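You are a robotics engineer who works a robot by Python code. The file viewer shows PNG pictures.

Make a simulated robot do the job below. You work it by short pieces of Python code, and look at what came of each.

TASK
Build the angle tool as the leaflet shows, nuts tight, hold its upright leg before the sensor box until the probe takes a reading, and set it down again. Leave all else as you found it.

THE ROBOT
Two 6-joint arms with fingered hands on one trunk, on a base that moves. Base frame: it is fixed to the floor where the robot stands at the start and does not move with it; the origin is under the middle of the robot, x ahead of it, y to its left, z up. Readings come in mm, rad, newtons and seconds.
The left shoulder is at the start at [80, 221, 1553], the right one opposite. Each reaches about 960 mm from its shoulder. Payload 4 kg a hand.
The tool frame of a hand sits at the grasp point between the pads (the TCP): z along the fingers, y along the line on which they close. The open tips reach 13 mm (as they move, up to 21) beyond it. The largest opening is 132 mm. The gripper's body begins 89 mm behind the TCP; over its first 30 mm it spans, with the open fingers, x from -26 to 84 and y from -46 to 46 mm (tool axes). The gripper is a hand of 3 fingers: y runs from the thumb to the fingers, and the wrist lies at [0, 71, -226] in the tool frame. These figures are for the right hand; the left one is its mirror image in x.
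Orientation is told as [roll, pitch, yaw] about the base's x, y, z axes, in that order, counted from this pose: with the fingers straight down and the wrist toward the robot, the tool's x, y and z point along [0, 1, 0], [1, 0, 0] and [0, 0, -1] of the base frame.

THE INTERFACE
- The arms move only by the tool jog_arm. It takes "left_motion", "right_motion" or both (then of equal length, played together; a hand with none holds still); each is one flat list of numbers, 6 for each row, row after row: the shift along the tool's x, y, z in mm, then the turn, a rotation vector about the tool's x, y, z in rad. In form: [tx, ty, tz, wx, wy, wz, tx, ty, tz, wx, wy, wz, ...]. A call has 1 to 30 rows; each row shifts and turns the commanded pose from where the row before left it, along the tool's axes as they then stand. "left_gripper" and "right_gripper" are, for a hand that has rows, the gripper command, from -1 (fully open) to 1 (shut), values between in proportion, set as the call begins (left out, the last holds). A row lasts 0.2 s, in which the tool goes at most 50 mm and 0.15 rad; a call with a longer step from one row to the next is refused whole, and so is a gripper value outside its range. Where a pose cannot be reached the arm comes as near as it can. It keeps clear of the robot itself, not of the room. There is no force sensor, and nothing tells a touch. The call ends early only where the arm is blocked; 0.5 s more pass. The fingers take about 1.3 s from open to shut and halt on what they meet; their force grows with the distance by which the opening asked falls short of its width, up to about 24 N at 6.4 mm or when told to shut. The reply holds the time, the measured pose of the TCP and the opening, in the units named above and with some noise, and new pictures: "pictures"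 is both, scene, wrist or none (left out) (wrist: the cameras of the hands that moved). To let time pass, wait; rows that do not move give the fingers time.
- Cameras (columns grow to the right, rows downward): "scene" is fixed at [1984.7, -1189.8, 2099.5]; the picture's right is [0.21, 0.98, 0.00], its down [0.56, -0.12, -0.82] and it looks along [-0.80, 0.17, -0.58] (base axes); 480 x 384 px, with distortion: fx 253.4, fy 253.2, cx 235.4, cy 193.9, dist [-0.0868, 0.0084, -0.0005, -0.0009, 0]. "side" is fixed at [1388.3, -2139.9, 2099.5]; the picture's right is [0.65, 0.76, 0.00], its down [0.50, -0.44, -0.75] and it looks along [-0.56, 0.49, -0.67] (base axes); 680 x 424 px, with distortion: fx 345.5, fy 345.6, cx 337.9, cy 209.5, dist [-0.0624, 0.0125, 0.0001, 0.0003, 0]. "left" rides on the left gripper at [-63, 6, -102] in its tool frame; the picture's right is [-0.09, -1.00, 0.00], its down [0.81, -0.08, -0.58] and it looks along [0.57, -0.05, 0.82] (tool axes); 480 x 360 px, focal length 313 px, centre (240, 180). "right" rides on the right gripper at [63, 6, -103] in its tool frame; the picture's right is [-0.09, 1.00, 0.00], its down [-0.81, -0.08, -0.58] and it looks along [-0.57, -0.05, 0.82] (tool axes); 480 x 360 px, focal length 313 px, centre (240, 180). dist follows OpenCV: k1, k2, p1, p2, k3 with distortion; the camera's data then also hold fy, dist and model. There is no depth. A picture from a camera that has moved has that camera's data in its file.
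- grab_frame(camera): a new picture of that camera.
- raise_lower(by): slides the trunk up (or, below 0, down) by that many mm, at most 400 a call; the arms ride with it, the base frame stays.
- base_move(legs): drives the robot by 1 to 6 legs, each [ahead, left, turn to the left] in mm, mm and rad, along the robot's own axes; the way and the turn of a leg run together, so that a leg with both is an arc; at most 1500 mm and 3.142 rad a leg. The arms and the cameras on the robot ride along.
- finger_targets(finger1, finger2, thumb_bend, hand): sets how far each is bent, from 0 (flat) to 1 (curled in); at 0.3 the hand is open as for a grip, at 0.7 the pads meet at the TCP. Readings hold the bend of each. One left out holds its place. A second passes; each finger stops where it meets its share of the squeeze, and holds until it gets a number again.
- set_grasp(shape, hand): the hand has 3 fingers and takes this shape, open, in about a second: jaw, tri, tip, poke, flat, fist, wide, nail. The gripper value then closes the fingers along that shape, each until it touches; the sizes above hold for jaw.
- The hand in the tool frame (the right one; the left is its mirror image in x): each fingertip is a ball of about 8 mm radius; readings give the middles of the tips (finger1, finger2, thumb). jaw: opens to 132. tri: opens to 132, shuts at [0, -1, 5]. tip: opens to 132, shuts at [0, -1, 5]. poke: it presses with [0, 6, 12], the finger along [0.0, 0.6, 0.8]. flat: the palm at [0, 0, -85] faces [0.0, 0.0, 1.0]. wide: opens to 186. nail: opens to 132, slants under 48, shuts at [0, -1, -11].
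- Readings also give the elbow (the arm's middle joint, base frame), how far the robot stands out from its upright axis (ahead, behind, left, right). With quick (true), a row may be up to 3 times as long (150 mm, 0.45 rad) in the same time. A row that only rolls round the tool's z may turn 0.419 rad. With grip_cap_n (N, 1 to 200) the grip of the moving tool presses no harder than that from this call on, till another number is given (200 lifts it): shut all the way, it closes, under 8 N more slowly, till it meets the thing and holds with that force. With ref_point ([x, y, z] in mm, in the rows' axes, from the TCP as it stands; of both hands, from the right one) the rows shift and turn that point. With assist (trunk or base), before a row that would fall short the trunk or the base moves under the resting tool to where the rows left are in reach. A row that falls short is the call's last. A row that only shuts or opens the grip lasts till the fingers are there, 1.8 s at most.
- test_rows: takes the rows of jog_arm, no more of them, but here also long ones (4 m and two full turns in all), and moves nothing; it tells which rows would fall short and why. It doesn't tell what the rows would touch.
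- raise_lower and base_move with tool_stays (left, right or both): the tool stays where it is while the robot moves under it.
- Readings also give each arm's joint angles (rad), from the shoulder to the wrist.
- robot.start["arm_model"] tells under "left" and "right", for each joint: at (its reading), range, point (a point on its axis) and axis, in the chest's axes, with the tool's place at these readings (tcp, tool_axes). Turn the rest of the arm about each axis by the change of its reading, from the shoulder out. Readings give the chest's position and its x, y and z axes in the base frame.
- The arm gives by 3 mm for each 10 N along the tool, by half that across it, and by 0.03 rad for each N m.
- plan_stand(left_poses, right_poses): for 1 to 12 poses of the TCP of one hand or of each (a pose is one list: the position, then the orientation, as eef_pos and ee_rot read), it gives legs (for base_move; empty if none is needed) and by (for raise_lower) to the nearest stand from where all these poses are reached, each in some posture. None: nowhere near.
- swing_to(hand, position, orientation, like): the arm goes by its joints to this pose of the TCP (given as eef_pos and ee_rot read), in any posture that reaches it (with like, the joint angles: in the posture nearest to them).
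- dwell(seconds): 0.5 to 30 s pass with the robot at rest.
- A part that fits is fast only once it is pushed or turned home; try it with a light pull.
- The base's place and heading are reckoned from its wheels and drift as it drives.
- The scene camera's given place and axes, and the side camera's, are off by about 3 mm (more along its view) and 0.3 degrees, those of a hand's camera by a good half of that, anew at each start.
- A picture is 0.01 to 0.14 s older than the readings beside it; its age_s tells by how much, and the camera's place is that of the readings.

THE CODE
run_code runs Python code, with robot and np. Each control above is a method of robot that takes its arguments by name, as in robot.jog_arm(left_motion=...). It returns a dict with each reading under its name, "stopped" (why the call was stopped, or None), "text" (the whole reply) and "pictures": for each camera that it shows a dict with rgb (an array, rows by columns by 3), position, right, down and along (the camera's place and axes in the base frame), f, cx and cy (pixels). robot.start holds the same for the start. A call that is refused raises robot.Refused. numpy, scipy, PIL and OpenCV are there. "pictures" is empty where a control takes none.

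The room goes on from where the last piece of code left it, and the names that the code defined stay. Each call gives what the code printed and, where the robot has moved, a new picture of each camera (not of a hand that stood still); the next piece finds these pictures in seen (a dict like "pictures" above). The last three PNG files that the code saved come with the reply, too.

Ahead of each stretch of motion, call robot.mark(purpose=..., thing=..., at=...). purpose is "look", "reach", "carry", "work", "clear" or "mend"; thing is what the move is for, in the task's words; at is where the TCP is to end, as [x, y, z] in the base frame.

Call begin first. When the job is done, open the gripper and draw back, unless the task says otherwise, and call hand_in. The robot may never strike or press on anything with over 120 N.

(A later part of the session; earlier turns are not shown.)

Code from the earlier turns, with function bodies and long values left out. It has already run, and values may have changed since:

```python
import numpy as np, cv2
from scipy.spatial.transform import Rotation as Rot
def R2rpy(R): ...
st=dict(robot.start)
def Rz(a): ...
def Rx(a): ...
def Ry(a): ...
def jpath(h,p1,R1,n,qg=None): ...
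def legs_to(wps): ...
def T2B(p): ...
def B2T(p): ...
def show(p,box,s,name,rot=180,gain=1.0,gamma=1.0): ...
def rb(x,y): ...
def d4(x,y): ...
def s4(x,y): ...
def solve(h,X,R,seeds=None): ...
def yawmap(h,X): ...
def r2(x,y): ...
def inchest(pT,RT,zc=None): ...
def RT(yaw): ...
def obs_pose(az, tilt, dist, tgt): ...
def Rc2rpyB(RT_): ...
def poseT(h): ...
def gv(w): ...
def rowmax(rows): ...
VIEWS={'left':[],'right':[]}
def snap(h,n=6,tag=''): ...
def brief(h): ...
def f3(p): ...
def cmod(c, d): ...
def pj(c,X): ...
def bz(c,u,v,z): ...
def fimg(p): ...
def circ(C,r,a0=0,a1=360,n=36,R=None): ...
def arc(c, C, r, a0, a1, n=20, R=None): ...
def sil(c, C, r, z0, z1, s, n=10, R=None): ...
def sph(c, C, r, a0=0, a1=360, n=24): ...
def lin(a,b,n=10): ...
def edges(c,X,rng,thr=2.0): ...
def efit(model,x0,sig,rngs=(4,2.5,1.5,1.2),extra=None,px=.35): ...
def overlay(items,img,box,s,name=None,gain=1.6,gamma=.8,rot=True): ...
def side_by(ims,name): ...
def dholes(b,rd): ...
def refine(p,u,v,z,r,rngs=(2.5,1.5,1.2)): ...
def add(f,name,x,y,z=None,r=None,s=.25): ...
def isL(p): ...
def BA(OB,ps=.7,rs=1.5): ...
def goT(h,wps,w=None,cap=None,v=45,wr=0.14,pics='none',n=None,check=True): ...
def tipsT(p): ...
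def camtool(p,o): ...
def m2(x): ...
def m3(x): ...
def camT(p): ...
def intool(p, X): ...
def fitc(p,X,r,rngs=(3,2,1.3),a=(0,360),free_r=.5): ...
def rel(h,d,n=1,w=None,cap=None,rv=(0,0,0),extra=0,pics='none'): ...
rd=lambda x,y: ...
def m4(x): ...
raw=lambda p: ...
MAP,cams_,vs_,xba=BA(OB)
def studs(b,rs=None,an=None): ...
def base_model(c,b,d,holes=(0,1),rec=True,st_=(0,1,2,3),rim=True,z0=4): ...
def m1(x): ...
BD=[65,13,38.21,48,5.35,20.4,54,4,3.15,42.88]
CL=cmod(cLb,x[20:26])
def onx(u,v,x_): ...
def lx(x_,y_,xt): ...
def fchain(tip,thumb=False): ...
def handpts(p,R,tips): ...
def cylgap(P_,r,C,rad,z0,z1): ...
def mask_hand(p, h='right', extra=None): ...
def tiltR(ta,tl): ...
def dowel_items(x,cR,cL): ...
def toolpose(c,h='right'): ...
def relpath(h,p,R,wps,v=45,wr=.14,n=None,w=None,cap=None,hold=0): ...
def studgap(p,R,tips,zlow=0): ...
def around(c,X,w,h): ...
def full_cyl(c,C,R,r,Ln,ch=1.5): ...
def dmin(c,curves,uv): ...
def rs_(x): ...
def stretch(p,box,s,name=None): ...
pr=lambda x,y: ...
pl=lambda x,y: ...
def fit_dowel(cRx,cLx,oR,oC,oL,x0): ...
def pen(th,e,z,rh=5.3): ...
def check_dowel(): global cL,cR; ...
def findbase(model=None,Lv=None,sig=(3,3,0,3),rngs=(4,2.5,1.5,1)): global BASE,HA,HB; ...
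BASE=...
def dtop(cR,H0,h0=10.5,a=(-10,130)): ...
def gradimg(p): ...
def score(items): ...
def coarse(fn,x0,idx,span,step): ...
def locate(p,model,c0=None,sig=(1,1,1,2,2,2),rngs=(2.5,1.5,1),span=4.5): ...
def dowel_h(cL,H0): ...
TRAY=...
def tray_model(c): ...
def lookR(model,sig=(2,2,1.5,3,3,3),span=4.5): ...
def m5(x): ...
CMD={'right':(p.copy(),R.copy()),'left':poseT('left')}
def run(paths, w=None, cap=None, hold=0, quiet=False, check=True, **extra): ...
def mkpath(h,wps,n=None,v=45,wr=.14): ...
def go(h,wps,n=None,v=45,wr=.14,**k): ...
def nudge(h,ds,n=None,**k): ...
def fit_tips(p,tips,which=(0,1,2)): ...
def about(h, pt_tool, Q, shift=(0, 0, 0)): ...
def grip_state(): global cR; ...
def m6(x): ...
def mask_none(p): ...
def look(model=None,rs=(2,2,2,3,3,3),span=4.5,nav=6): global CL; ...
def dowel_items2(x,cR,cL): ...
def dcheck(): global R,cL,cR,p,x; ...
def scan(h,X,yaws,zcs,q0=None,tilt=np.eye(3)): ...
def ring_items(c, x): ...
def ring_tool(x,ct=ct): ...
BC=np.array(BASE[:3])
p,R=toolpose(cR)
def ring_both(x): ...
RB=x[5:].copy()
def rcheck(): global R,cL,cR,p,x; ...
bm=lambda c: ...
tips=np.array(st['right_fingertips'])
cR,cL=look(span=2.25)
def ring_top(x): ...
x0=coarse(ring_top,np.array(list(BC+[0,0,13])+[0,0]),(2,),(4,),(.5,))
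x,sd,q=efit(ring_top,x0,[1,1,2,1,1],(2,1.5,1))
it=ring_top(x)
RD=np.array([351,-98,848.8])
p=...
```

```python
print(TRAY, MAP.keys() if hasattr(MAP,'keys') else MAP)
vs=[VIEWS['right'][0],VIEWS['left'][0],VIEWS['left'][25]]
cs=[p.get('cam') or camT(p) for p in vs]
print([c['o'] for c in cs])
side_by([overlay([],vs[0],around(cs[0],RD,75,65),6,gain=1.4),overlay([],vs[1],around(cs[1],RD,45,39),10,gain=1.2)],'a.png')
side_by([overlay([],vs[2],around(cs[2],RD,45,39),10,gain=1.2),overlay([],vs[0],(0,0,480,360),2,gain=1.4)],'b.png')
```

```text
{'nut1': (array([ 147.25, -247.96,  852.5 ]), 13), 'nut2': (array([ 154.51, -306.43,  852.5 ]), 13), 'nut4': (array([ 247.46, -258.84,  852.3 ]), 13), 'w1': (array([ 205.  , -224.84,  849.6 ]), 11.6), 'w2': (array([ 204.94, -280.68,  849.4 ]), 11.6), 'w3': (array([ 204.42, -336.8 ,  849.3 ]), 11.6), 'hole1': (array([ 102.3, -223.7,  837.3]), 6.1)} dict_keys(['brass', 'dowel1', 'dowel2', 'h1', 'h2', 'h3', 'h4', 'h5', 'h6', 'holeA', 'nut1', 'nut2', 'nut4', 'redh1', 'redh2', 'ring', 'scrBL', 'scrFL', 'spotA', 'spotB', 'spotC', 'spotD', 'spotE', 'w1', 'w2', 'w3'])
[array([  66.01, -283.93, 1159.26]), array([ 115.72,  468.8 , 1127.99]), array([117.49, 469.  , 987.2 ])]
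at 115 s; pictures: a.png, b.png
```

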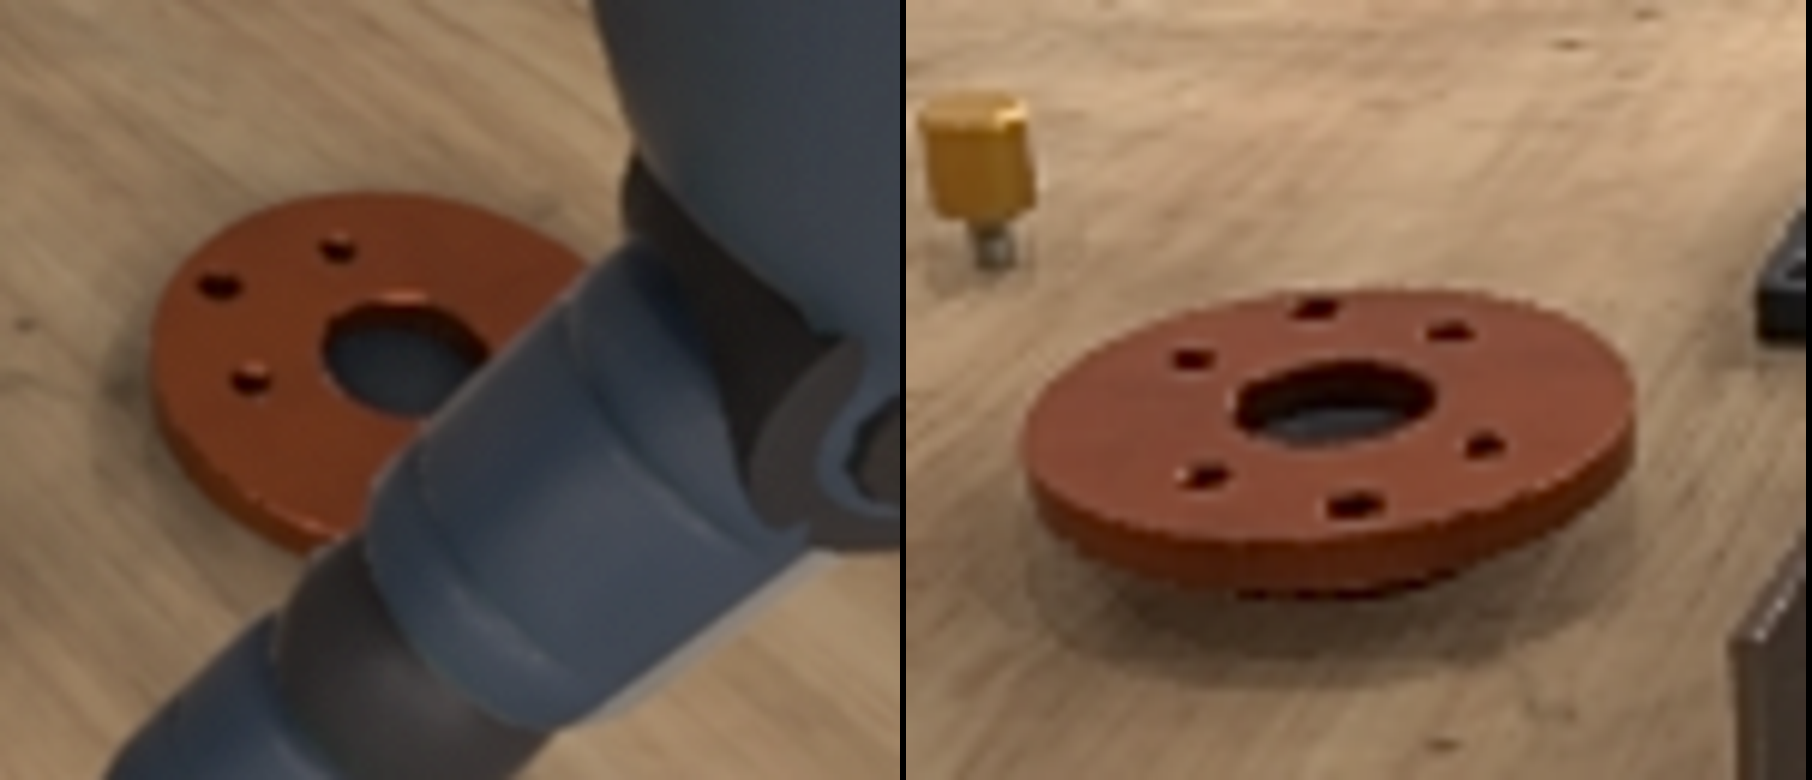

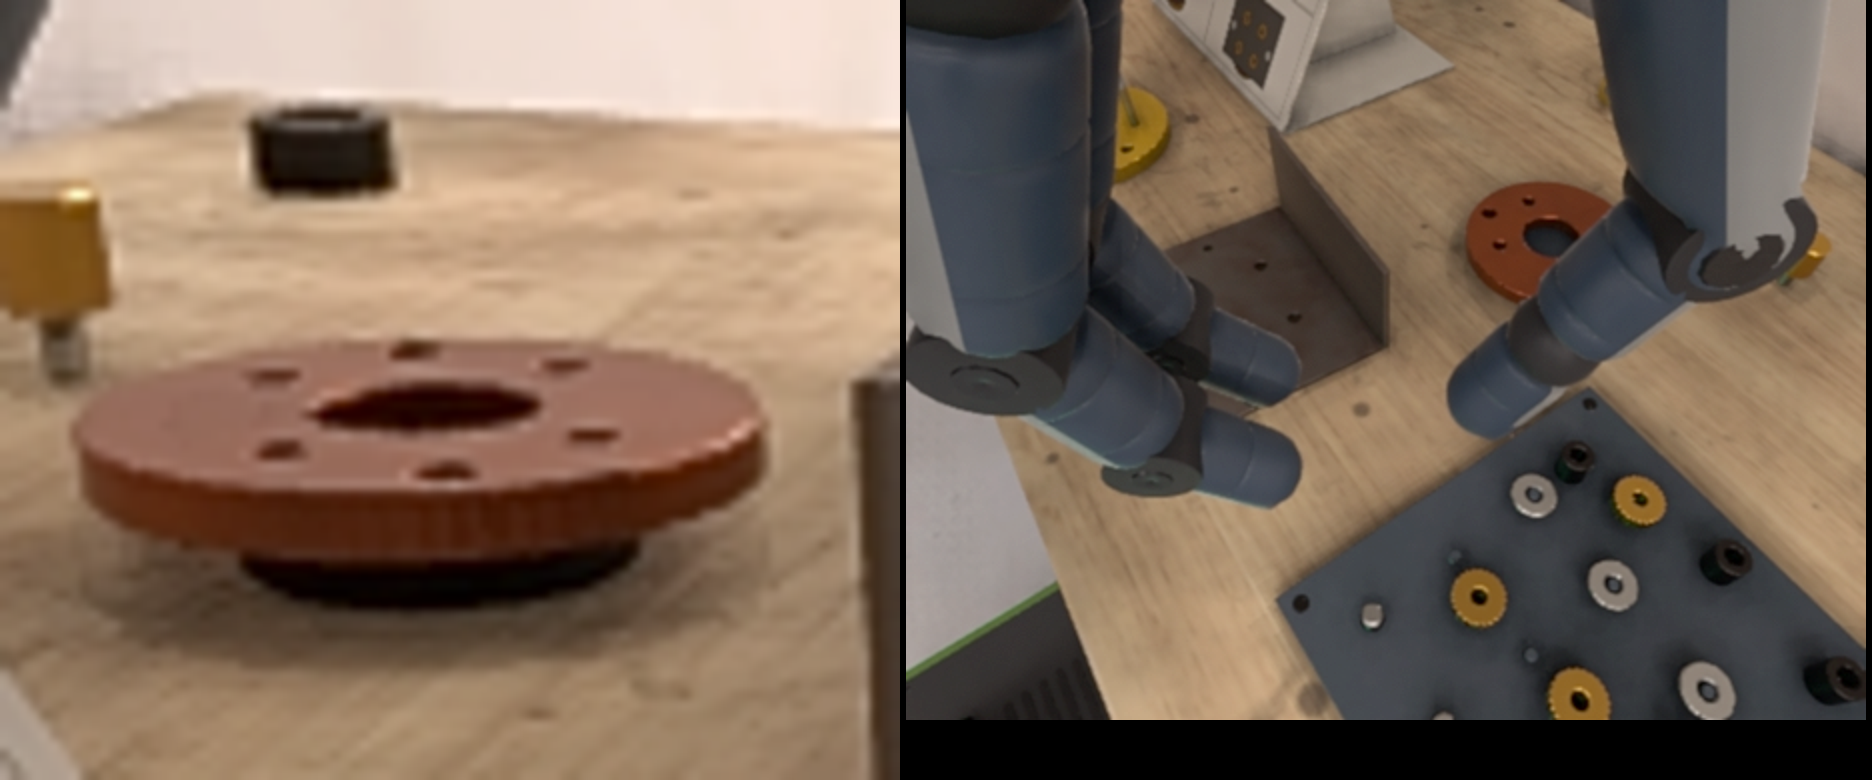

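```python
def pat(C,az,R=None):
    R=(np.eye(3) if R is None else R)@Rz(np.radians(az))
    S=[np.array(C)+R@[sx*28,sy*26,0] for sx,sy in((1,1),(-1,1),(-1,-1),(1,-1))];D=[np.array(C)+R@[s*48,0,0] for s in(1,-1)]
    return S,D
def disc_model(c,C,az,d,R=None,side=True,rim=(0,360)):
    Ro,th,rc,rs,rd=d;R_=np.eye(3) if R is None else R;C=np.array(C,float);S,D=pat(C,az,R)
    o=[arc(c,C,Ro-.3,rim[0],rim[1],60,R),circ(C,rc,n=30,R=R)]+[circ(s_,rs,n=12,R=R) for s_ in S]+[circ(s_,rd,n=14,R=R) for s_ in D]
    if side:o+=[arc(c,C-R_@[0,0,th],Ro-.2,-70,70,24,R)]
    return [(c,X) for X in o]
print(MAP['redh1'],MAP['redh2'])
# mask the finger in the right view
m=np.zeros((360,480),np.uint8);P=vs[0]
vs[0]['mask']=None
u,v=pj(cs[0],RD)[0];b=np.array([int(u-75),int(v-65)])
poly=np.array([[290,560],[365,490],[570,280],[620,220],[600,0],[900,0],[900,780],[90,780]]);poly=np.c_[b[0]+(900-poly[:,0])/6,b[1]+(780-poly[:,1])/6]
cv2.fillPoly(m,[poly.round().astype(np.int32)],1);vs[0]['mask']=cv2.dilate(m,np.ones((3,3)))>0
def md(x): return sum([disc_model(cmod(c,np.r_[0,0,0,x[9+2*k:11+2*k],0]),x[:3],x[3],x[4:9]) for k,c in enumerate(cs)],[])
x0=np.array([349,-92,848.8,112,60,12,20.6,4.5,5.4]+[0]*6)
x0=coarse(md,x0,(0,1,3),(5,5,6),(1.25,1.25,2))
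x,sd,q=efit(md,x0,[3,3,2,5,3,2,1,.5,.5]+[2]*6,(3,2,1.5,1));print(x,sd,q)
it=md(x)
side_by([overlay(it,vs[0],around(cs[0],RD,75,65),4,gain=1.4),overlay(it,vs[1],around(cs[1],RD,40,32),8,gain=1.2),overlay(it,vs[2],around(cs[2],RD,40,32),8,gain=1.2)],'a.png')
```

```text
[328.98 -46.4  848.89] [313.47 -75.16 848.64]
[349.63 -87.49 848.05 114.67  59.84  11.27  19.65   4.4    5.09   1.76   0.44   0.12   0.38  -2.02   0.09] [0.65 0.66 0.58 0.16 0.11 0.15 0.12 0.1  0.12 1.32 1.48 0.83 0.9  0.94 1.01] (0.17, 482)
at 115 s; pictures: a.png
```

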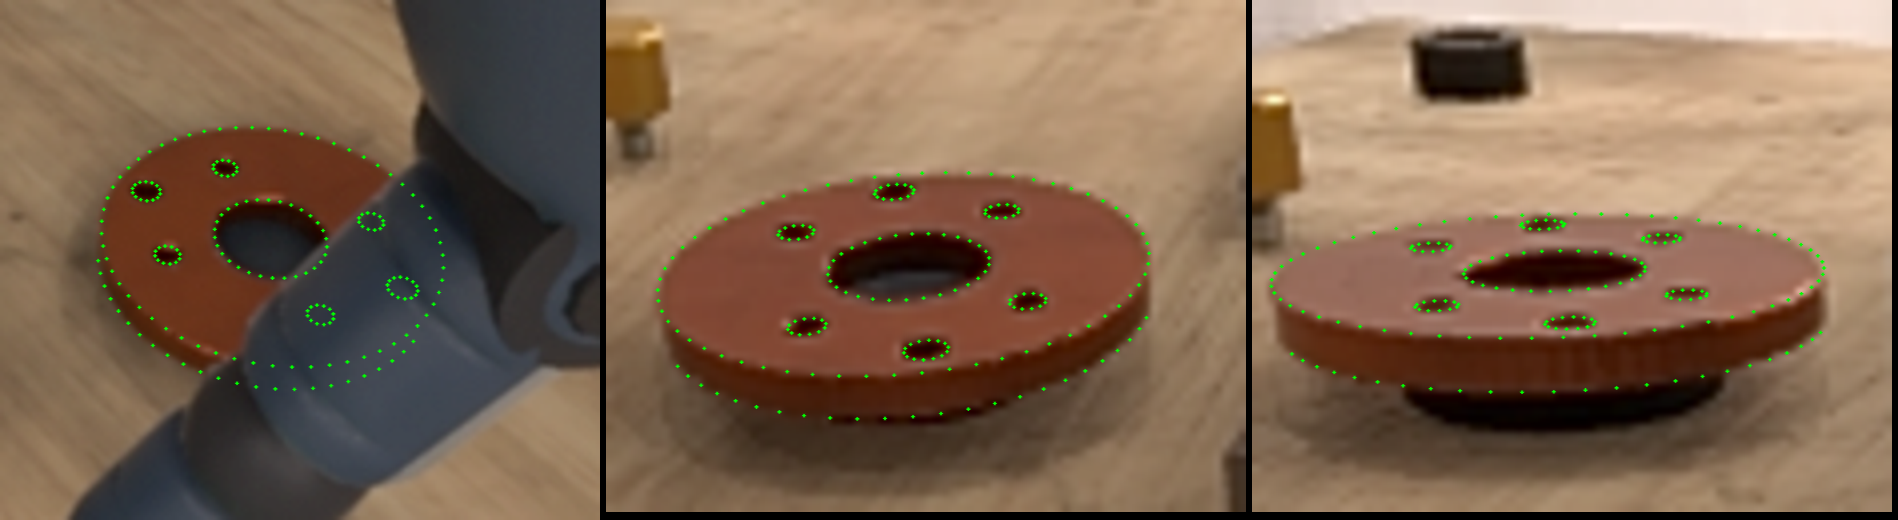

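```python
vs[0]['mask']=None
DISC=x[:4].copy();DISC[2]=848.9;DD=[60,12,20,4.45,5.2]
ys=list(range(90,241,15));print('    ',' '.join('%8d'%y for y in ys))
for nm,X in [('disc',[349.6,-87.5,849]),('disc up',[349.6,-87.5,930]),('base',[134,246,846]),('base up',[134,246,930]),('s1',[238,-223,857]),('s3',[256,-366,857]),('s4',[178,-349,857]),('nut1',[147,-248,853]),('nut3',[146,-378,853]),('ball2',[101,-392,865]),('angle',[160,0,860])]:
    print(nm);scan('right',np.array(X,float),ys,[1330,1370,1410])
```

```text
90      105      120      135      150      165      180      195      210      225      240
disc
1330 -0.00/1.2 0.13/1.3 0.27/1.4 0.41/1.4 0.54/1.5 0.50/1.6 0.22/1.6 -0.07/1.6 0.08/1.6 0.37/1.6 0.60/1.5
1370 0.09/1.1 0.22/1.2 0.35/1.3 0.50/1.3 0.63/1.4 0.54/1.5 0.25/1.5 -0.06/1.5 0.10/1.5 0.40/1.5 0.68/1.4
1410 0.19/0.9 0.31/1.0 0.44/1.1 0.59/1.2 0.73/1.3 0.59/1.4 0.28/1.4 -0.05/1.4 0.12/1.4 0.45/1.4 0.74/1.3
disc up
1330 -0.15/1.3 -0.02/1.4 0.12/1.5 0.25/1.6 0.36/1.6 0.41/1.7 0.17/1.7 -0.08/1.7 0.05/1.7 0.30/1.7 0.41/1.7
1370 -0.08/1.3 0.05/1.3 0.19/1.4 0.33/1.5 0.45/1.6 0.45/1.6 0.20/1.7 -0.07/1.7 0.07/1.7 0.33/1.7 0.50/1.6
1410 -0.00/1.2 0.13/1.3 0.27/1.4 0.41/1.4 0.54/1.5 0.50/1.6 0.22/1.6 -0.07/1.6 0.08/1.6 0.36/1.6 0.60/1.5
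base
1330 -0.08/0.5 -0.04/0.7 0.03/0.8 0.14/0.9 0.26/1.1 0.39/1.2 0.53/1.3 0.65/1.3 0.43/1.4 0.13/1.4 -0.11/1.4
1370   -   0.12/0.4 0.15/0.6 0.24/0.8 0.35/0.9 0.48/1.1 0.62/1.2 0.74/1.2 0.47/1.3 0.16/1.3 -0.11/1.3
1410   -     -     -   0.36/0.6 0.46/0.8 0.58/0.9 0.71/1.0 0.76/1.1 0.52/1.2 0.18/1.2 -0.10/1.2
base up
1330 -0.34/0.8 -0.26/0.9 -0.15/1.0 -0.03/1.1 0.10/1.2 0.23/1.3 0.35/1.4 0.46/1.5 0.35/1.5 0.10/1.6 -0.11/1.6
1370 -0.23/0.7 -0.16/0.8 -0.07/0.9 0.04/1.1 0.17/1.2 0.30/1.3 0.43/1.4 0.55/1.4 0.38/1.5 0.11/1.5 -0.11/1.5
1410 -0.10/0.6 -0.06/0.7 0.02/0.8 0.13/1.0 0.25/1.1 0.38/1.2 0.52/1.3 0.64/1.3 0.42/1.4 0.13/1.4 -0.11/1.4
s1
1330 -0.07/1.8 0.08/1.9 0.23/1.9 0.37/2.0 0.50/2.0 0.25/2.1 -0.03/2.1 0.03/2.1 0.30/2.1 0.47/2.0 0.35/2.0
1370 0.01/1.7 0.17/1.8 0.32/1.9 0.47/1.9 0.55/2.0 0.28/2.0 -0.02/2.0 0.05/2.0 0.34/2.0 0.58/1.9 0.44/1.9
1410 0.10/1.6 0.25/1.7 0.41/1.8 0.57/1.8 0.61/1.9 0.32/1.9 -0.01/1.9 0.06/1.9 0.38/1.9 0.66/1.8 0.54/1.8
s3
1330 0.14/1.8 0.29/1.9 0.42/1.9 0.44/2.0 0.18/2.0 -0.10/2.0 0.10/2.0 0.37/2.0 0.46/1.9 0.33/1.9 0.19/1.8
1370 0.23/1.7 0.38/1.8 0.52/1.8 0.49/1.9 0.21/1.9 -0.10/1.9 0.12/1.9 0.41/1.9 0.56/1.9 0.42/1.8 0.27/1.7
1410 0.31/1.6 0.47/1.7 0.62/1.7 0.53/1.8 0.24/1.8 -0.09/1.8 0.14/1.8 0.45/1.8 0.66/1.8 0.51/1.7 0.36/1.6
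s4
1330 0.09/2.1 0.24/2.1 0.39/2.2 0.38/2.2 0.19/2.2 -0.10/2.2 0.11/2.2 0.37/2.2 0.40/2.2 0.28/2.1 0.13/2.1
1370 0.18/2.0 0.34/2.0 0.49/2.1 0.47/2.1 0.22/2.1 -0.10/2.1 0.13/2.1 0.43/2.1 0.49/2.1 0.38/2.0 0.22/2.0
1410 0.27/1.9 0.43/1.9 0.59/2.0 0.55/2.0 0.25/2.0 -0.09/2.0 0.16/2.0 0.48/2.0 0.59/2.0 0.47/1.9 0.31/1.9
nut1
1330 -0.09/2.1 0.07/2.2 0.23/2.2 0.32/2.2 0.29/2.3 0.22/2.3 -0.07/2.3 0.10/2.3 0.28/2.3 0.31/2.3 0.29/2.2
1370 -0.01/2.0 0.16/2.1 0.32/2.1 0.42/2.2 0.38/2.2 0.26/2.2 -0.07/2.2 0.12/2.2 0.37/2.2 0.40/2.2 0.39/2.1
1410 0.08/1.9 0.25/2.0 0.42/2.0 0.52/2.0 0.48/2.1 0.29/2.1 -0.06/2.1 0.15/2.1 0.47/2.1 0.50/2.1 0.49/2.0
nut3
1330 0.15/2.1 0.30/2.2 0.35/2.2 0.32/2.2 0.08/2.3 -0.06/2.3 0.23/2.3 0.33/2.2 0.37/2.2 0.22/2.2 0.07/2.1
1370 0.24/2.0 0.40/2.1 0.44/2.1 0.41/2.2 0.10/2.2 -0.05/2.2 0.27/2.2 0.42/2.1 0.46/2.1 0.32/2.1 0.16/2.0
1410 0.33/1.9 0.50/2.0 0.54/2.0 0.45/2.1 0.12/2.1 -0.05/2.1 0.30/2.1 0.53/2.0 0.56/2.0 0.41/2.0 0.24/1.9
ball2
1330 0.16/2.3 0.26/2.3 0.22/2.3 0.20/2.4 -0.02/2.4 0.04/2.4 0.20/2.4 0.23/2.3 0.27/2.3 0.13/2.3 -0.03/2.2
1370 0.26/2.2 0.35/2.2 0.32/2.3 0.29/2.3 -0.01/2.3 0.06/2.3 0.30/2.3 0.32/2.2 0.36/2.2 0.22/2.2 0.06/2.1
1410 0.35/2.1 0.45/2.1 0.42/2.1 0.35/2.2 0.01/2.2 0.08/2.2 0.40/2.2 0.42/2.1 0.46/2.1 0.32/2.1 0.15/2.0
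angle
1330 -0.37/1.7 -0.23/1.7 -0.08/1.8 0.06/1.8 0.21/1.9 0.35/2.0 0.48/2.0 0.28/2.0 0.01/2.1 -0.01/2.1 0.26/2.0
1370 -0.28/1.6 -0.15/1.6 -0.00/1.7 0.15/1.8 0.30/1.8 0.45/1.9 0.58/1.9 0.32/2.0 0.02/2.0 0.00/2.0 0.30/2.0
1410 -0.19/1.5 -0.06/1.5 0.08/1.6 0.23/1.7 0.39/1.7 0.55/1.8 0.64/1.8 0.36/1.9 0.04/1.9 0.01/1.9 0.33/1.9
at 115 s; pictures: none, as the robot has not moved
```

```python
p0,R0_=CMD['right']
robot.mark(purpose='clear',thing='black ring',at=list(T2B(p0+[0,0,62])))
go('right',[(p0+[0.7,-0.3,20],R0_),(p0+[0.7,-0.3,62],R0_)],n=[1,1],quiet=True)
robot.mark(purpose='reach',thing='red disc',at=list(T2B([DISC[0],DISC[1],848.5])))
go('right',[([165,200,935],190),([300,0,935],176),([338,-70,912],172.5),([DISC[0]-1,DISC[1],876],172)],w=132)
cR=camT(snap('right'));cR['img']['mask']=mask_hand(cR['img'])
f=lambda x:disc_model(cR,x[:3],x[3],DD)
x0=coarse(f,DISC,(0,1,2),(4,4,3),(1,1,1.5));x,sd,q=efit(f,x0,[3,3,3,2],(3,2,1.2));print(x,sd,q)
p,R=toolpose(cR);print('disc in tool',R.T@(x[:3]-p),'cmd-tool',CMD['right'][0]-p)
overlay(f(x),cR['img'],(60,0,420,300),4,'a.png')
```

```text
right T [349.79 -84.5  876.9 ] rpy [ -0.06   0.06 171.66] w 131.8 q [-0.4   0.36  1.65 -0.35 -1.39 -2.64] tips [[12.0, 73.5, 5.5], [-12.9, 74.2, 4.5], [-0.3, -74.7, 4.6]] zc 1329.8 t 118.3
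[348.78 -88.89 849.15 114.75] [0.03 0.03 0.06 0.06] (0.22, 141)
disc in tool [ 4.25  0.4  27.1 ] cmd-tool [-1.13 -2.68 -0.26]
at 118 s; pictures: scene, right, side, a.png
```

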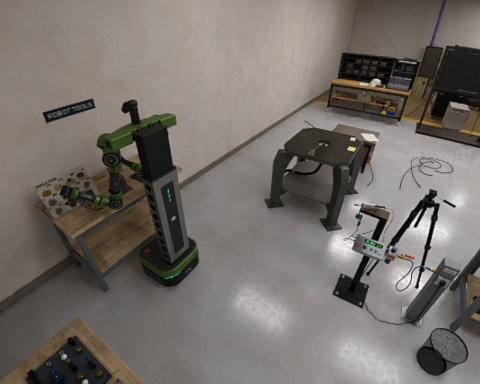

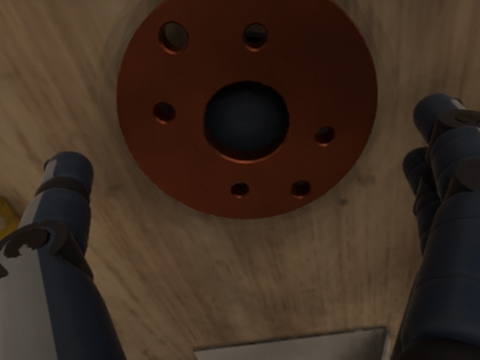

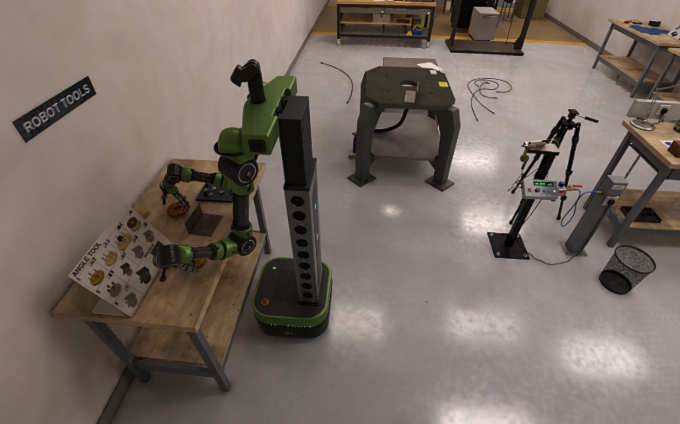

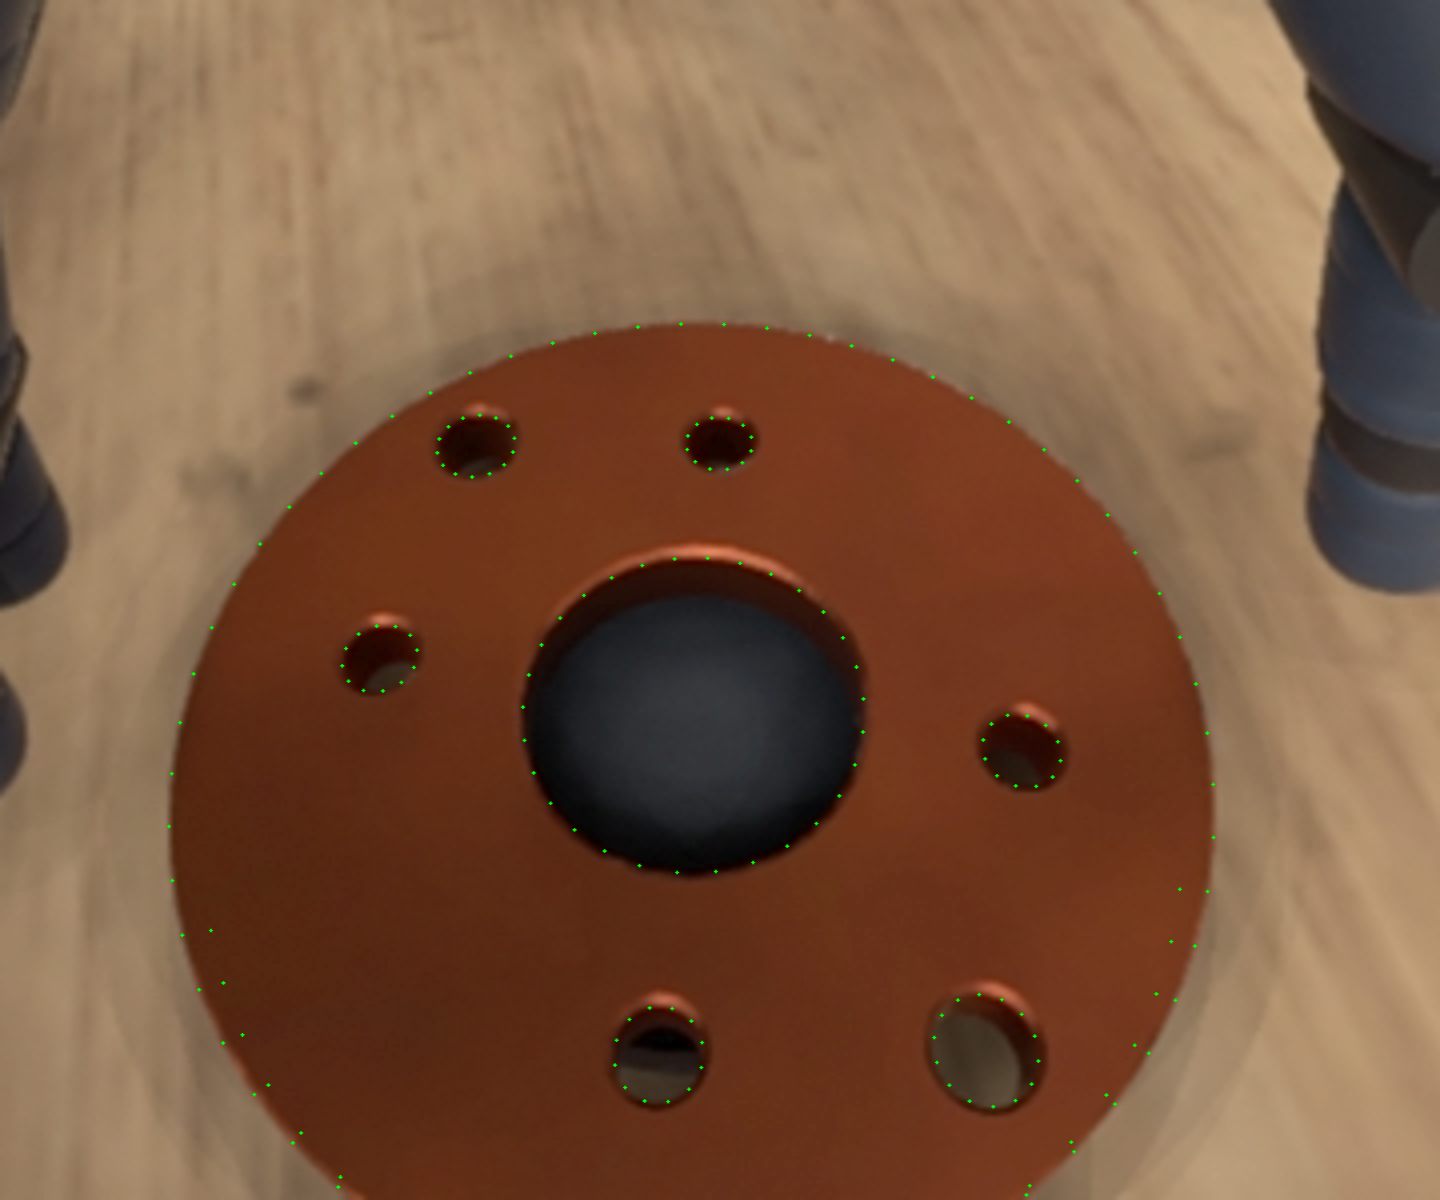

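```python
DISC=x.copy()
def disc_in(c,x0,sig=(2,2,2,1.5,1.5,1.5),rngs=(3,2,1.2),span=3):
    f=lambda x:disc_model(c,x[:3],x[3],DD,tiltR(x[4],x[5]),side=False)
    if span: x0=coarse(f,x0,(0,1,2),(span,span,span),(1,1,1.5))
    x,sd,q=efit(f,x0,sig,rngs);return x,sd,q,f
nudge('right',[R@[4.25,.7,12],R@[4.25,.7,27.4]],n=[1,1])
cR=camT(snap('right'));cR['img']['mask']=mask_hand(cR['img'])
x,sd,q,f=disc_in(cR,list(DISC)+[0,0]);p,R=toolpose(cR);print(x,q,'disc in tool',R.T@(x[:3]-p),'cmd-tool',CMD['right'][0]-p)
```

```text
right T [349.53 -89.95 849.2 ] rpy [  0.     0.11 171.66] w 131.8 q [-0.39  0.33  1.61 -0.35 -1.32 -2.63] tips [[12.0, 73.5, 5.5], [-12.9, 74.2, 4.5], [-0.3, -74.7, 4.6]] zc 1329.8 t 119.1
[348.28 -88.93 849.2  114.69  -0.14  -0.27] (0.21, 148) disc in tool [-0.79  0.91  0.45] cmd-tool [-1.72 -1.69 -1.06]
at 119 s; pictures: scene, right, side
```

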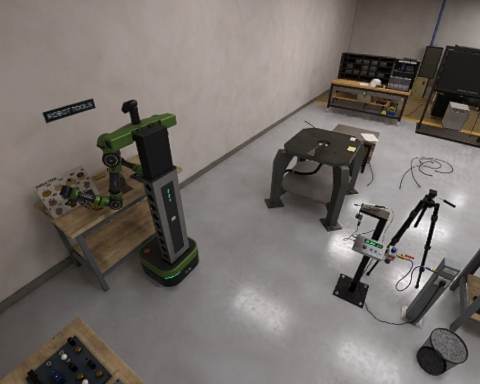

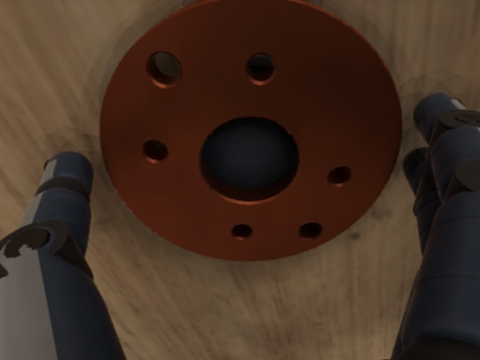

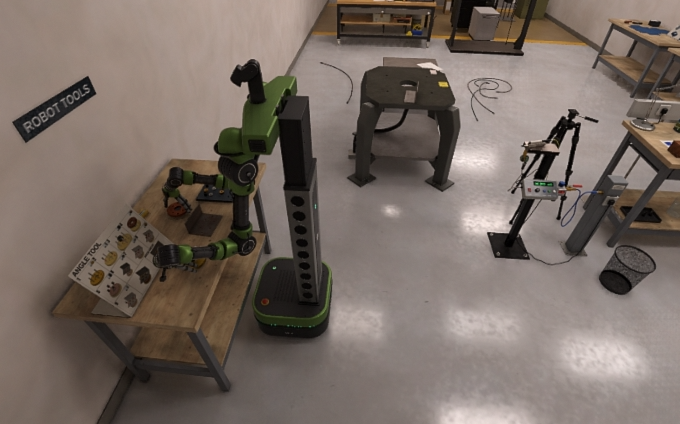

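```python
nudge('right',[[0,0,-.9]],n=[1],w=0,cap=200,hold=2)
cR=camT(snap('right'));cR['img']['mask']=mask_hand(cR['img'])
x,sd,q,f=disc_in(cR,list(DISC)+[0,0]);p,R=toolpose(cR);print(x,q,'disc in tool',R.T@(x[:3]-p),'cmd-tool',CMD['right'][0]-p)
robot.mark(purpose='carry',thing='red disc',at=list(T2B(BC+[0,0,12])))
nudge('right',[[0,0,8],[0,0,30]],n=[1,1])
cR=camT(snap('right'));cR['img']['mask']=mask_hand(cR['img'])
x,sd,q,f=disc_in(cR,x+[0,0,29,0,0,0]);p,R=toolpose(cR);print(x,q,'disc in tool',R.T@(x[:3]-p),'cmd-tool',CMD['right'][0]-p)
overlay(f(x),cR['img'],(60,0,420,300),3,'a.png')
```

```text
right T [350.39 -90.79 847.3 ] rpy [ -0.06   0.11 171.66] w 114.0 q [-0.39  0.33  1.61 -0.34 -1.32 -2.63] tips [[12.3, 65.4, 5.9], [-12.0, 66.1, 5.0], [0.5, -63.7, 5.0]] zc 1329.8 t 120.7
[348.45 -88.53 848.89 114.75  -0.33  -0.29] (0.19, 134) disc in tool [-1.92  1.42 -0.7 ] cmd-tool [-2.23 -0.9  -0.5 ]
right T [349.87 -93.2  878.9 ] rpy [ -0.11   0.29 171.6 ] w 114.0 q [-0.39  0.35  1.67 -0.34 -1.39 -2.66] tips [[12.3, 65.4, 5.9], [-12.0, 66.1, 5.0], [0.5, -63.7, 5.0]] zc 1329.7 t 121.7
[348.17 -90.68 879.29 114.74  -0.4   -0.15] (0.19, 134) disc in tool [-1.96  1.44 -0.54] cmd-tool [-1.96  1.29 -1.06]
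at 122 s; pictures: scene, right, side, a.png
```

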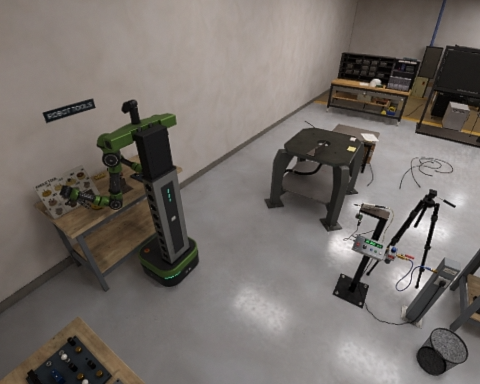

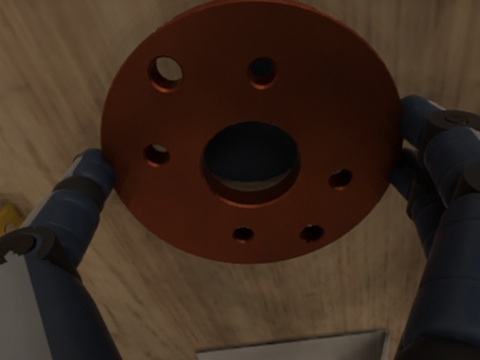

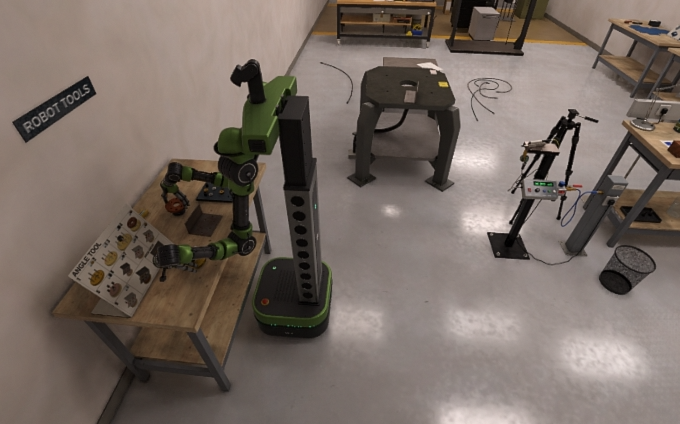

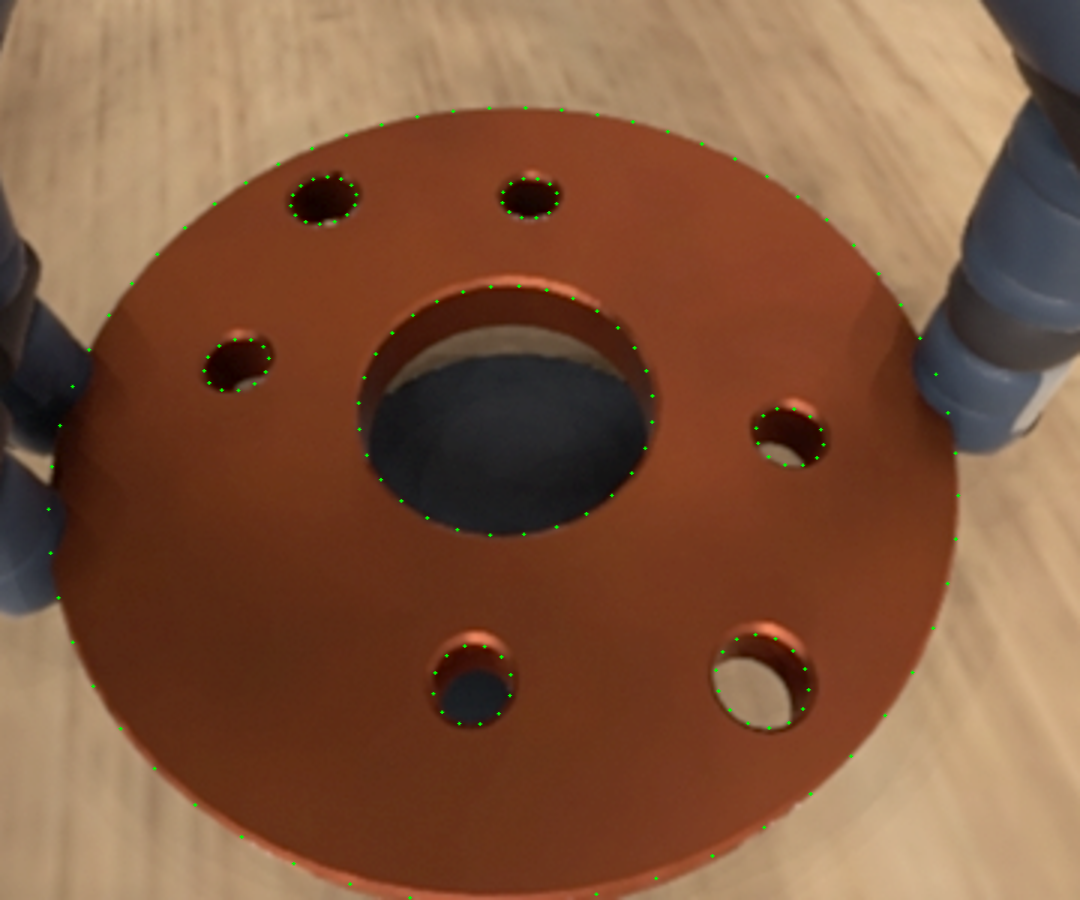

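```python
DT=R.T@(x[:3]-p);DR=R.T@tiltR(x[4],x[5])@Rz(np.radians(x[3]))
def ringdow(c,b):
    C=np.array(b[:3]);o=[]
    for H in dholes(b,48): o+=[(c,circ(H+[0,0,12],4.3,n=12))]
    return o
findbase(model=lambda c,b:base_model(c,b,BD,holes=(),rec=False),sig=(3,3,0,2)); BC=np.array(BASE[:3])
Rw=Rz(np.radians(BASE[3]+180))@DR.T
tg=BC+[0,0,54+8+12]-Rw@DT+[-3,1.5,1]
dR=CMD['right'][1]@R.T
print(np.degrees(R2rpy(Rw)),np.degrees(Rot.from_matrix(dR).as_rotvec()),tg)
go('right',[([338,-60,915],171),([300,0,928],169),([175,195,928],164),(tg+[8,-10,10],dR@Rw),(tg,dR@Rw)],v=42)
Rv=snap('right');Lv=snap('left')
side_by([overlay([],Rv,(60,0,420,300),3),overlay([],Lv,around(dict(CL,img=Lv),BC+[0,0,30],110,110),4,gain=1.2)],'a.png')
```

```text
base [132.81 246.1  834.06 -74.94] moved [-1.46 -0.17  0.    0.1 ] (0.25, 194)
[  0.02  -0.18 161.94] [-0.16  0.22  0.38] [130.57 245.3  908.52]
right T [133.67 243.4  909.3 ] rpy [  0.29   0.   162.32] w 114.0 q [-1.15  0.63  1.31 -0.71 -1.77 -1.9 ] tips [[12.3, 65.4, 5.9], [-12.0, 66.1, 5.0], [0.5, -63.7, 5.0]] zc 1328.7 t 124.8
at 125 s; pictures: scene, right, side, a.png
```

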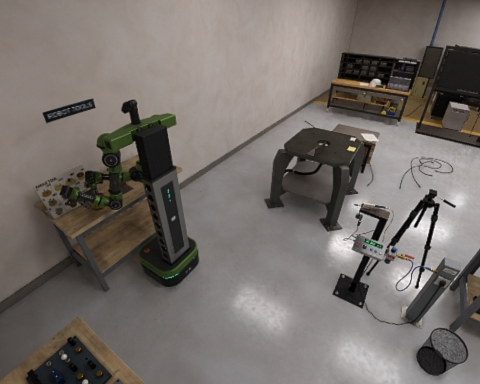

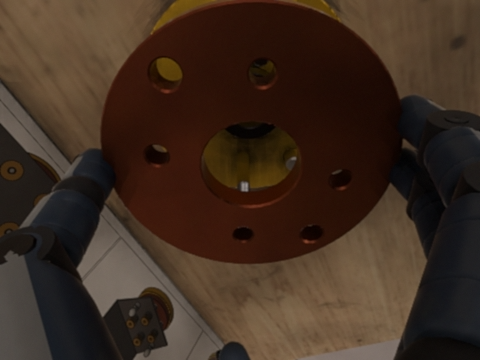

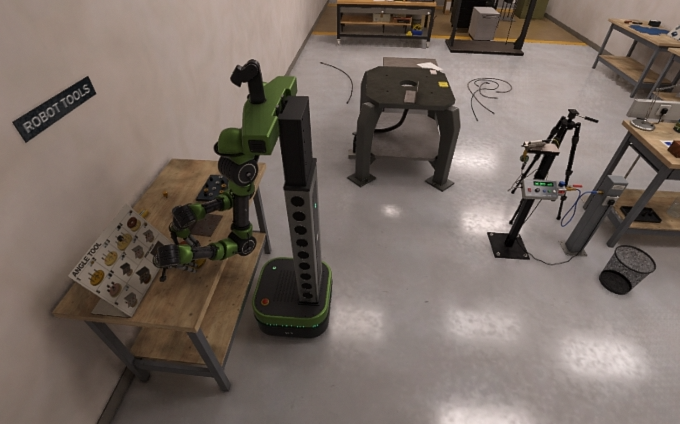

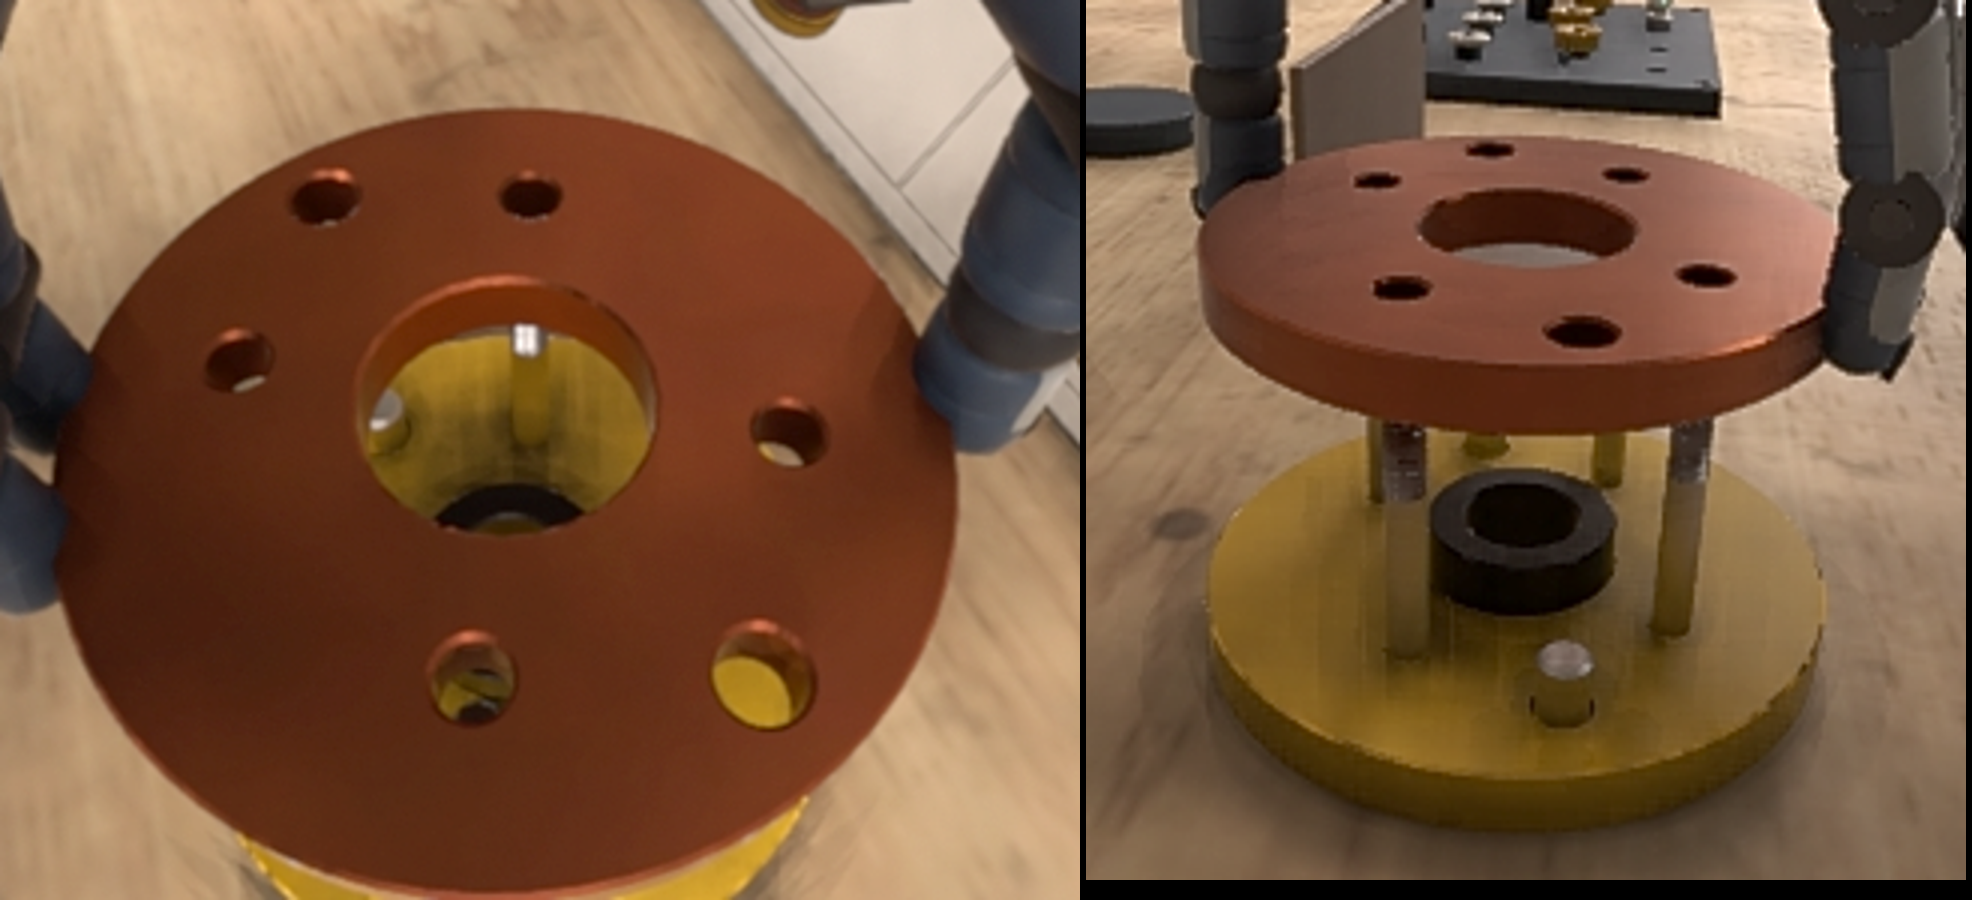

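```python
def polymask(c,X,hull=True):
    U=pj(c,X);m=np.zeros((360,480),np.uint8);P=(U*16).round().astype(np.int32)
    cv2.fillPoly(m,[cv2.convexHull(P) if hull else P],1,shift=4);return m>0
def dil(m,k): return cv2.dilate(m.astype(np.uint8),cv2.getStructuringElement(cv2.MORPH_ELLIPSE,(2*k+1,2*k+1)))>0
def withmask(c,m):
    fimg(c['img']);return dict(c,img=dict(c['img'],mask=m))
def discmask(c,x):
    Rr=tiltR(x[4],x[5]);T_=np.array(x[:3]);B_=T_-Rr@[0,0,12]
    return polymask(c,np.r_[circ(T_,60,R=Rr),circ(B_,60,R=Rr)])&~(polymask(c,circ(T_,20.2,R=Rr))&polymask(c,circ(B_,20.2,R=Rr)))
def cylmask(c,C,r,z0,z1): return polymask(c,np.r_[circ(np.array(C)+[0,0,z0],r),circ(np.array(C)+[0,0,z1],r)])
def disc2(c,x,side,ch=.8):
    Rr=tiltR(x[4],x[5]);C=np.array(x[:3]);S,D=pat(C,x[3],Rr);dn=Rr@[0,0,1]
    o=[arc(c,C,59.5,100,260,30,Rr)]
    if side: o+=[arc(c,C-dn*11.5,60,-72,72,30,Rr),sil(c,C,60,-10,-2,1,5,Rr),sil(c,C,60,-10,-2,-1,5,Rr)]
    else: o+=[arc(c,C-dn*.4,59.9,-100,100,40,Rr)]
    for P_,r in [(C,20.2)]+[(s_,4.3) for s_ in S]+[(s_,5.2) for s_ in D]:
        v=c['o']-P_;steep=v[2]>np.hypot(v[0],v[1])
        o+=[arc(c,P_-dn*ch,r,115,245,8 if r<10 else 16,Rr)]
        o+=[arc(c,P_-dn*ch,r,-65,65,8 if r<10 else 16,Rr) if steep else arc(c,P_,r+ch,-65,65,8 if r<10 else 16,Rr)]
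    return [(c,X) for X in o]
def base2(c,b=None,H=51):
    b=BASE if b is None else b;C=np.array(b[:3]);o=[arc(c,C,BD[0],95,265,40),arc(c,C,BD[0],-95,95,40)]
    for s_ in studs(b): o+=[sil(c,s_,BD[7],4,H,1,16),sil(c,s_,BD[7],4,H,-1,16)]
    o+=[arc(c,C+[0,0,11.8],19.6,130,230,12)]
    return [(c,X) for X in o]
def dcheck(snapit=True):
    global cR,cL,x,p,R,Rv,Lv
    if snapit: Rv=snap('right');Lv=snap('left')
    c0=camT(Rv);c1=dict(CL,img=Lv);p,R=toolpose(c0);Rd=R@DR;n=Rd[:,2]
    xd=np.r_[p+R@DT,np.degrees(np.arctan2(Rd[1,0],Rd[0,0])),np.degrees(n[0]),np.degrees(n[1])]
    Rv['cam']=c0;Lv['cam']=c1;mR=mask_hand(Rv);mL=mask_hand(Lv)
    for it_ in range(2):
        if it_==0: y=np.r_[xd,np.zeros(12)]
        a0,a1=cmod(c0,y[6:12]),cmod(c1,y[12:18])
        cs_=[withmask(c0,mR),withmask(c1,mL),withmask(c0,mR|dil(discmask(a0,y),2)),withmask(c1,mL|dil(discmask(a1,y),3))]
        def md(y): return disc2(cmod(cs_[0],y[6:12]),y,False)+disc2(cmod(cs_[1],y[12:18]),y,True)+base2(cmod(cs_[2],y[6:12]))+base2(cmod(cs_[3],y[12:18]))
        if it_==0:
            f1=lambda d:disc2(cs_[1],y[:6]+np.r_[d,0,0,0],True);d=coarse(f1,np.zeros(3),(0,1,2),(4,4,2),(1,1,1));y[:3]+=d;y[6:9]+=d
            yy=y.copy()
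        y,sd,q=efit(md,y,[2,2,2,1,1,1]+[2,2,2,3,3,3]+[1,1,1,1.5,1.5,1.5],(2.5,1.5) if it_==0 else (1.5,1))
    cR,cL=cmod(c0,y[6:12]),cmod(c1,y[12:18]);Rv['cam']=cR;Lv['cam']=cL;x=y[:6];p,R=toolpose(cR)
    print('disc bottom - base top',x[:3]-BC-[0,0,12],'daz',(x[3]-BASE[3]+90)%180-90,'tilt',x[4:6],'sd',sd[:6],q,'\ncam',y[6:],'in tool',R.T@(x[:3]-p),'cmd-tool',CMD['right'][0]-p)
    it=[(dict(c,img=Rv if c['h']=='right' else Lv),X[~c['img']['mask'][tuple(np.clip(pj(c,X).round().astype(int),0,[479,359]).T[::-1])]]) for c,X in md(y)];it=[i for i in it if len(i[1])]
    side_by([overlay(it,Rv,(90,0,410,280),3),overlay(it,Lv,around(cL,BC+[0,0,30],100,100),5,gain=1.2)],'a.png')
dcheck(False)
```

```text
disc bottom - base top [ 0.47 -0.3  63.43] daz 0.1284702656415675 tilt [0.13 0.42] sd [0.09 0.11 0.09 0.11 0.08 0.07] (0.22, 494) 
cam [ 0.4  -1.32 -1.09 -2.28  0.98  0.37  0.04 -0.63  0.07  1.29  0.37  0.3 ] in tool [-2.42  1.41 -0.8 ] cmd-tool [-3.31  2.23 -0.18]
at 125 s; pictures: a.png
```

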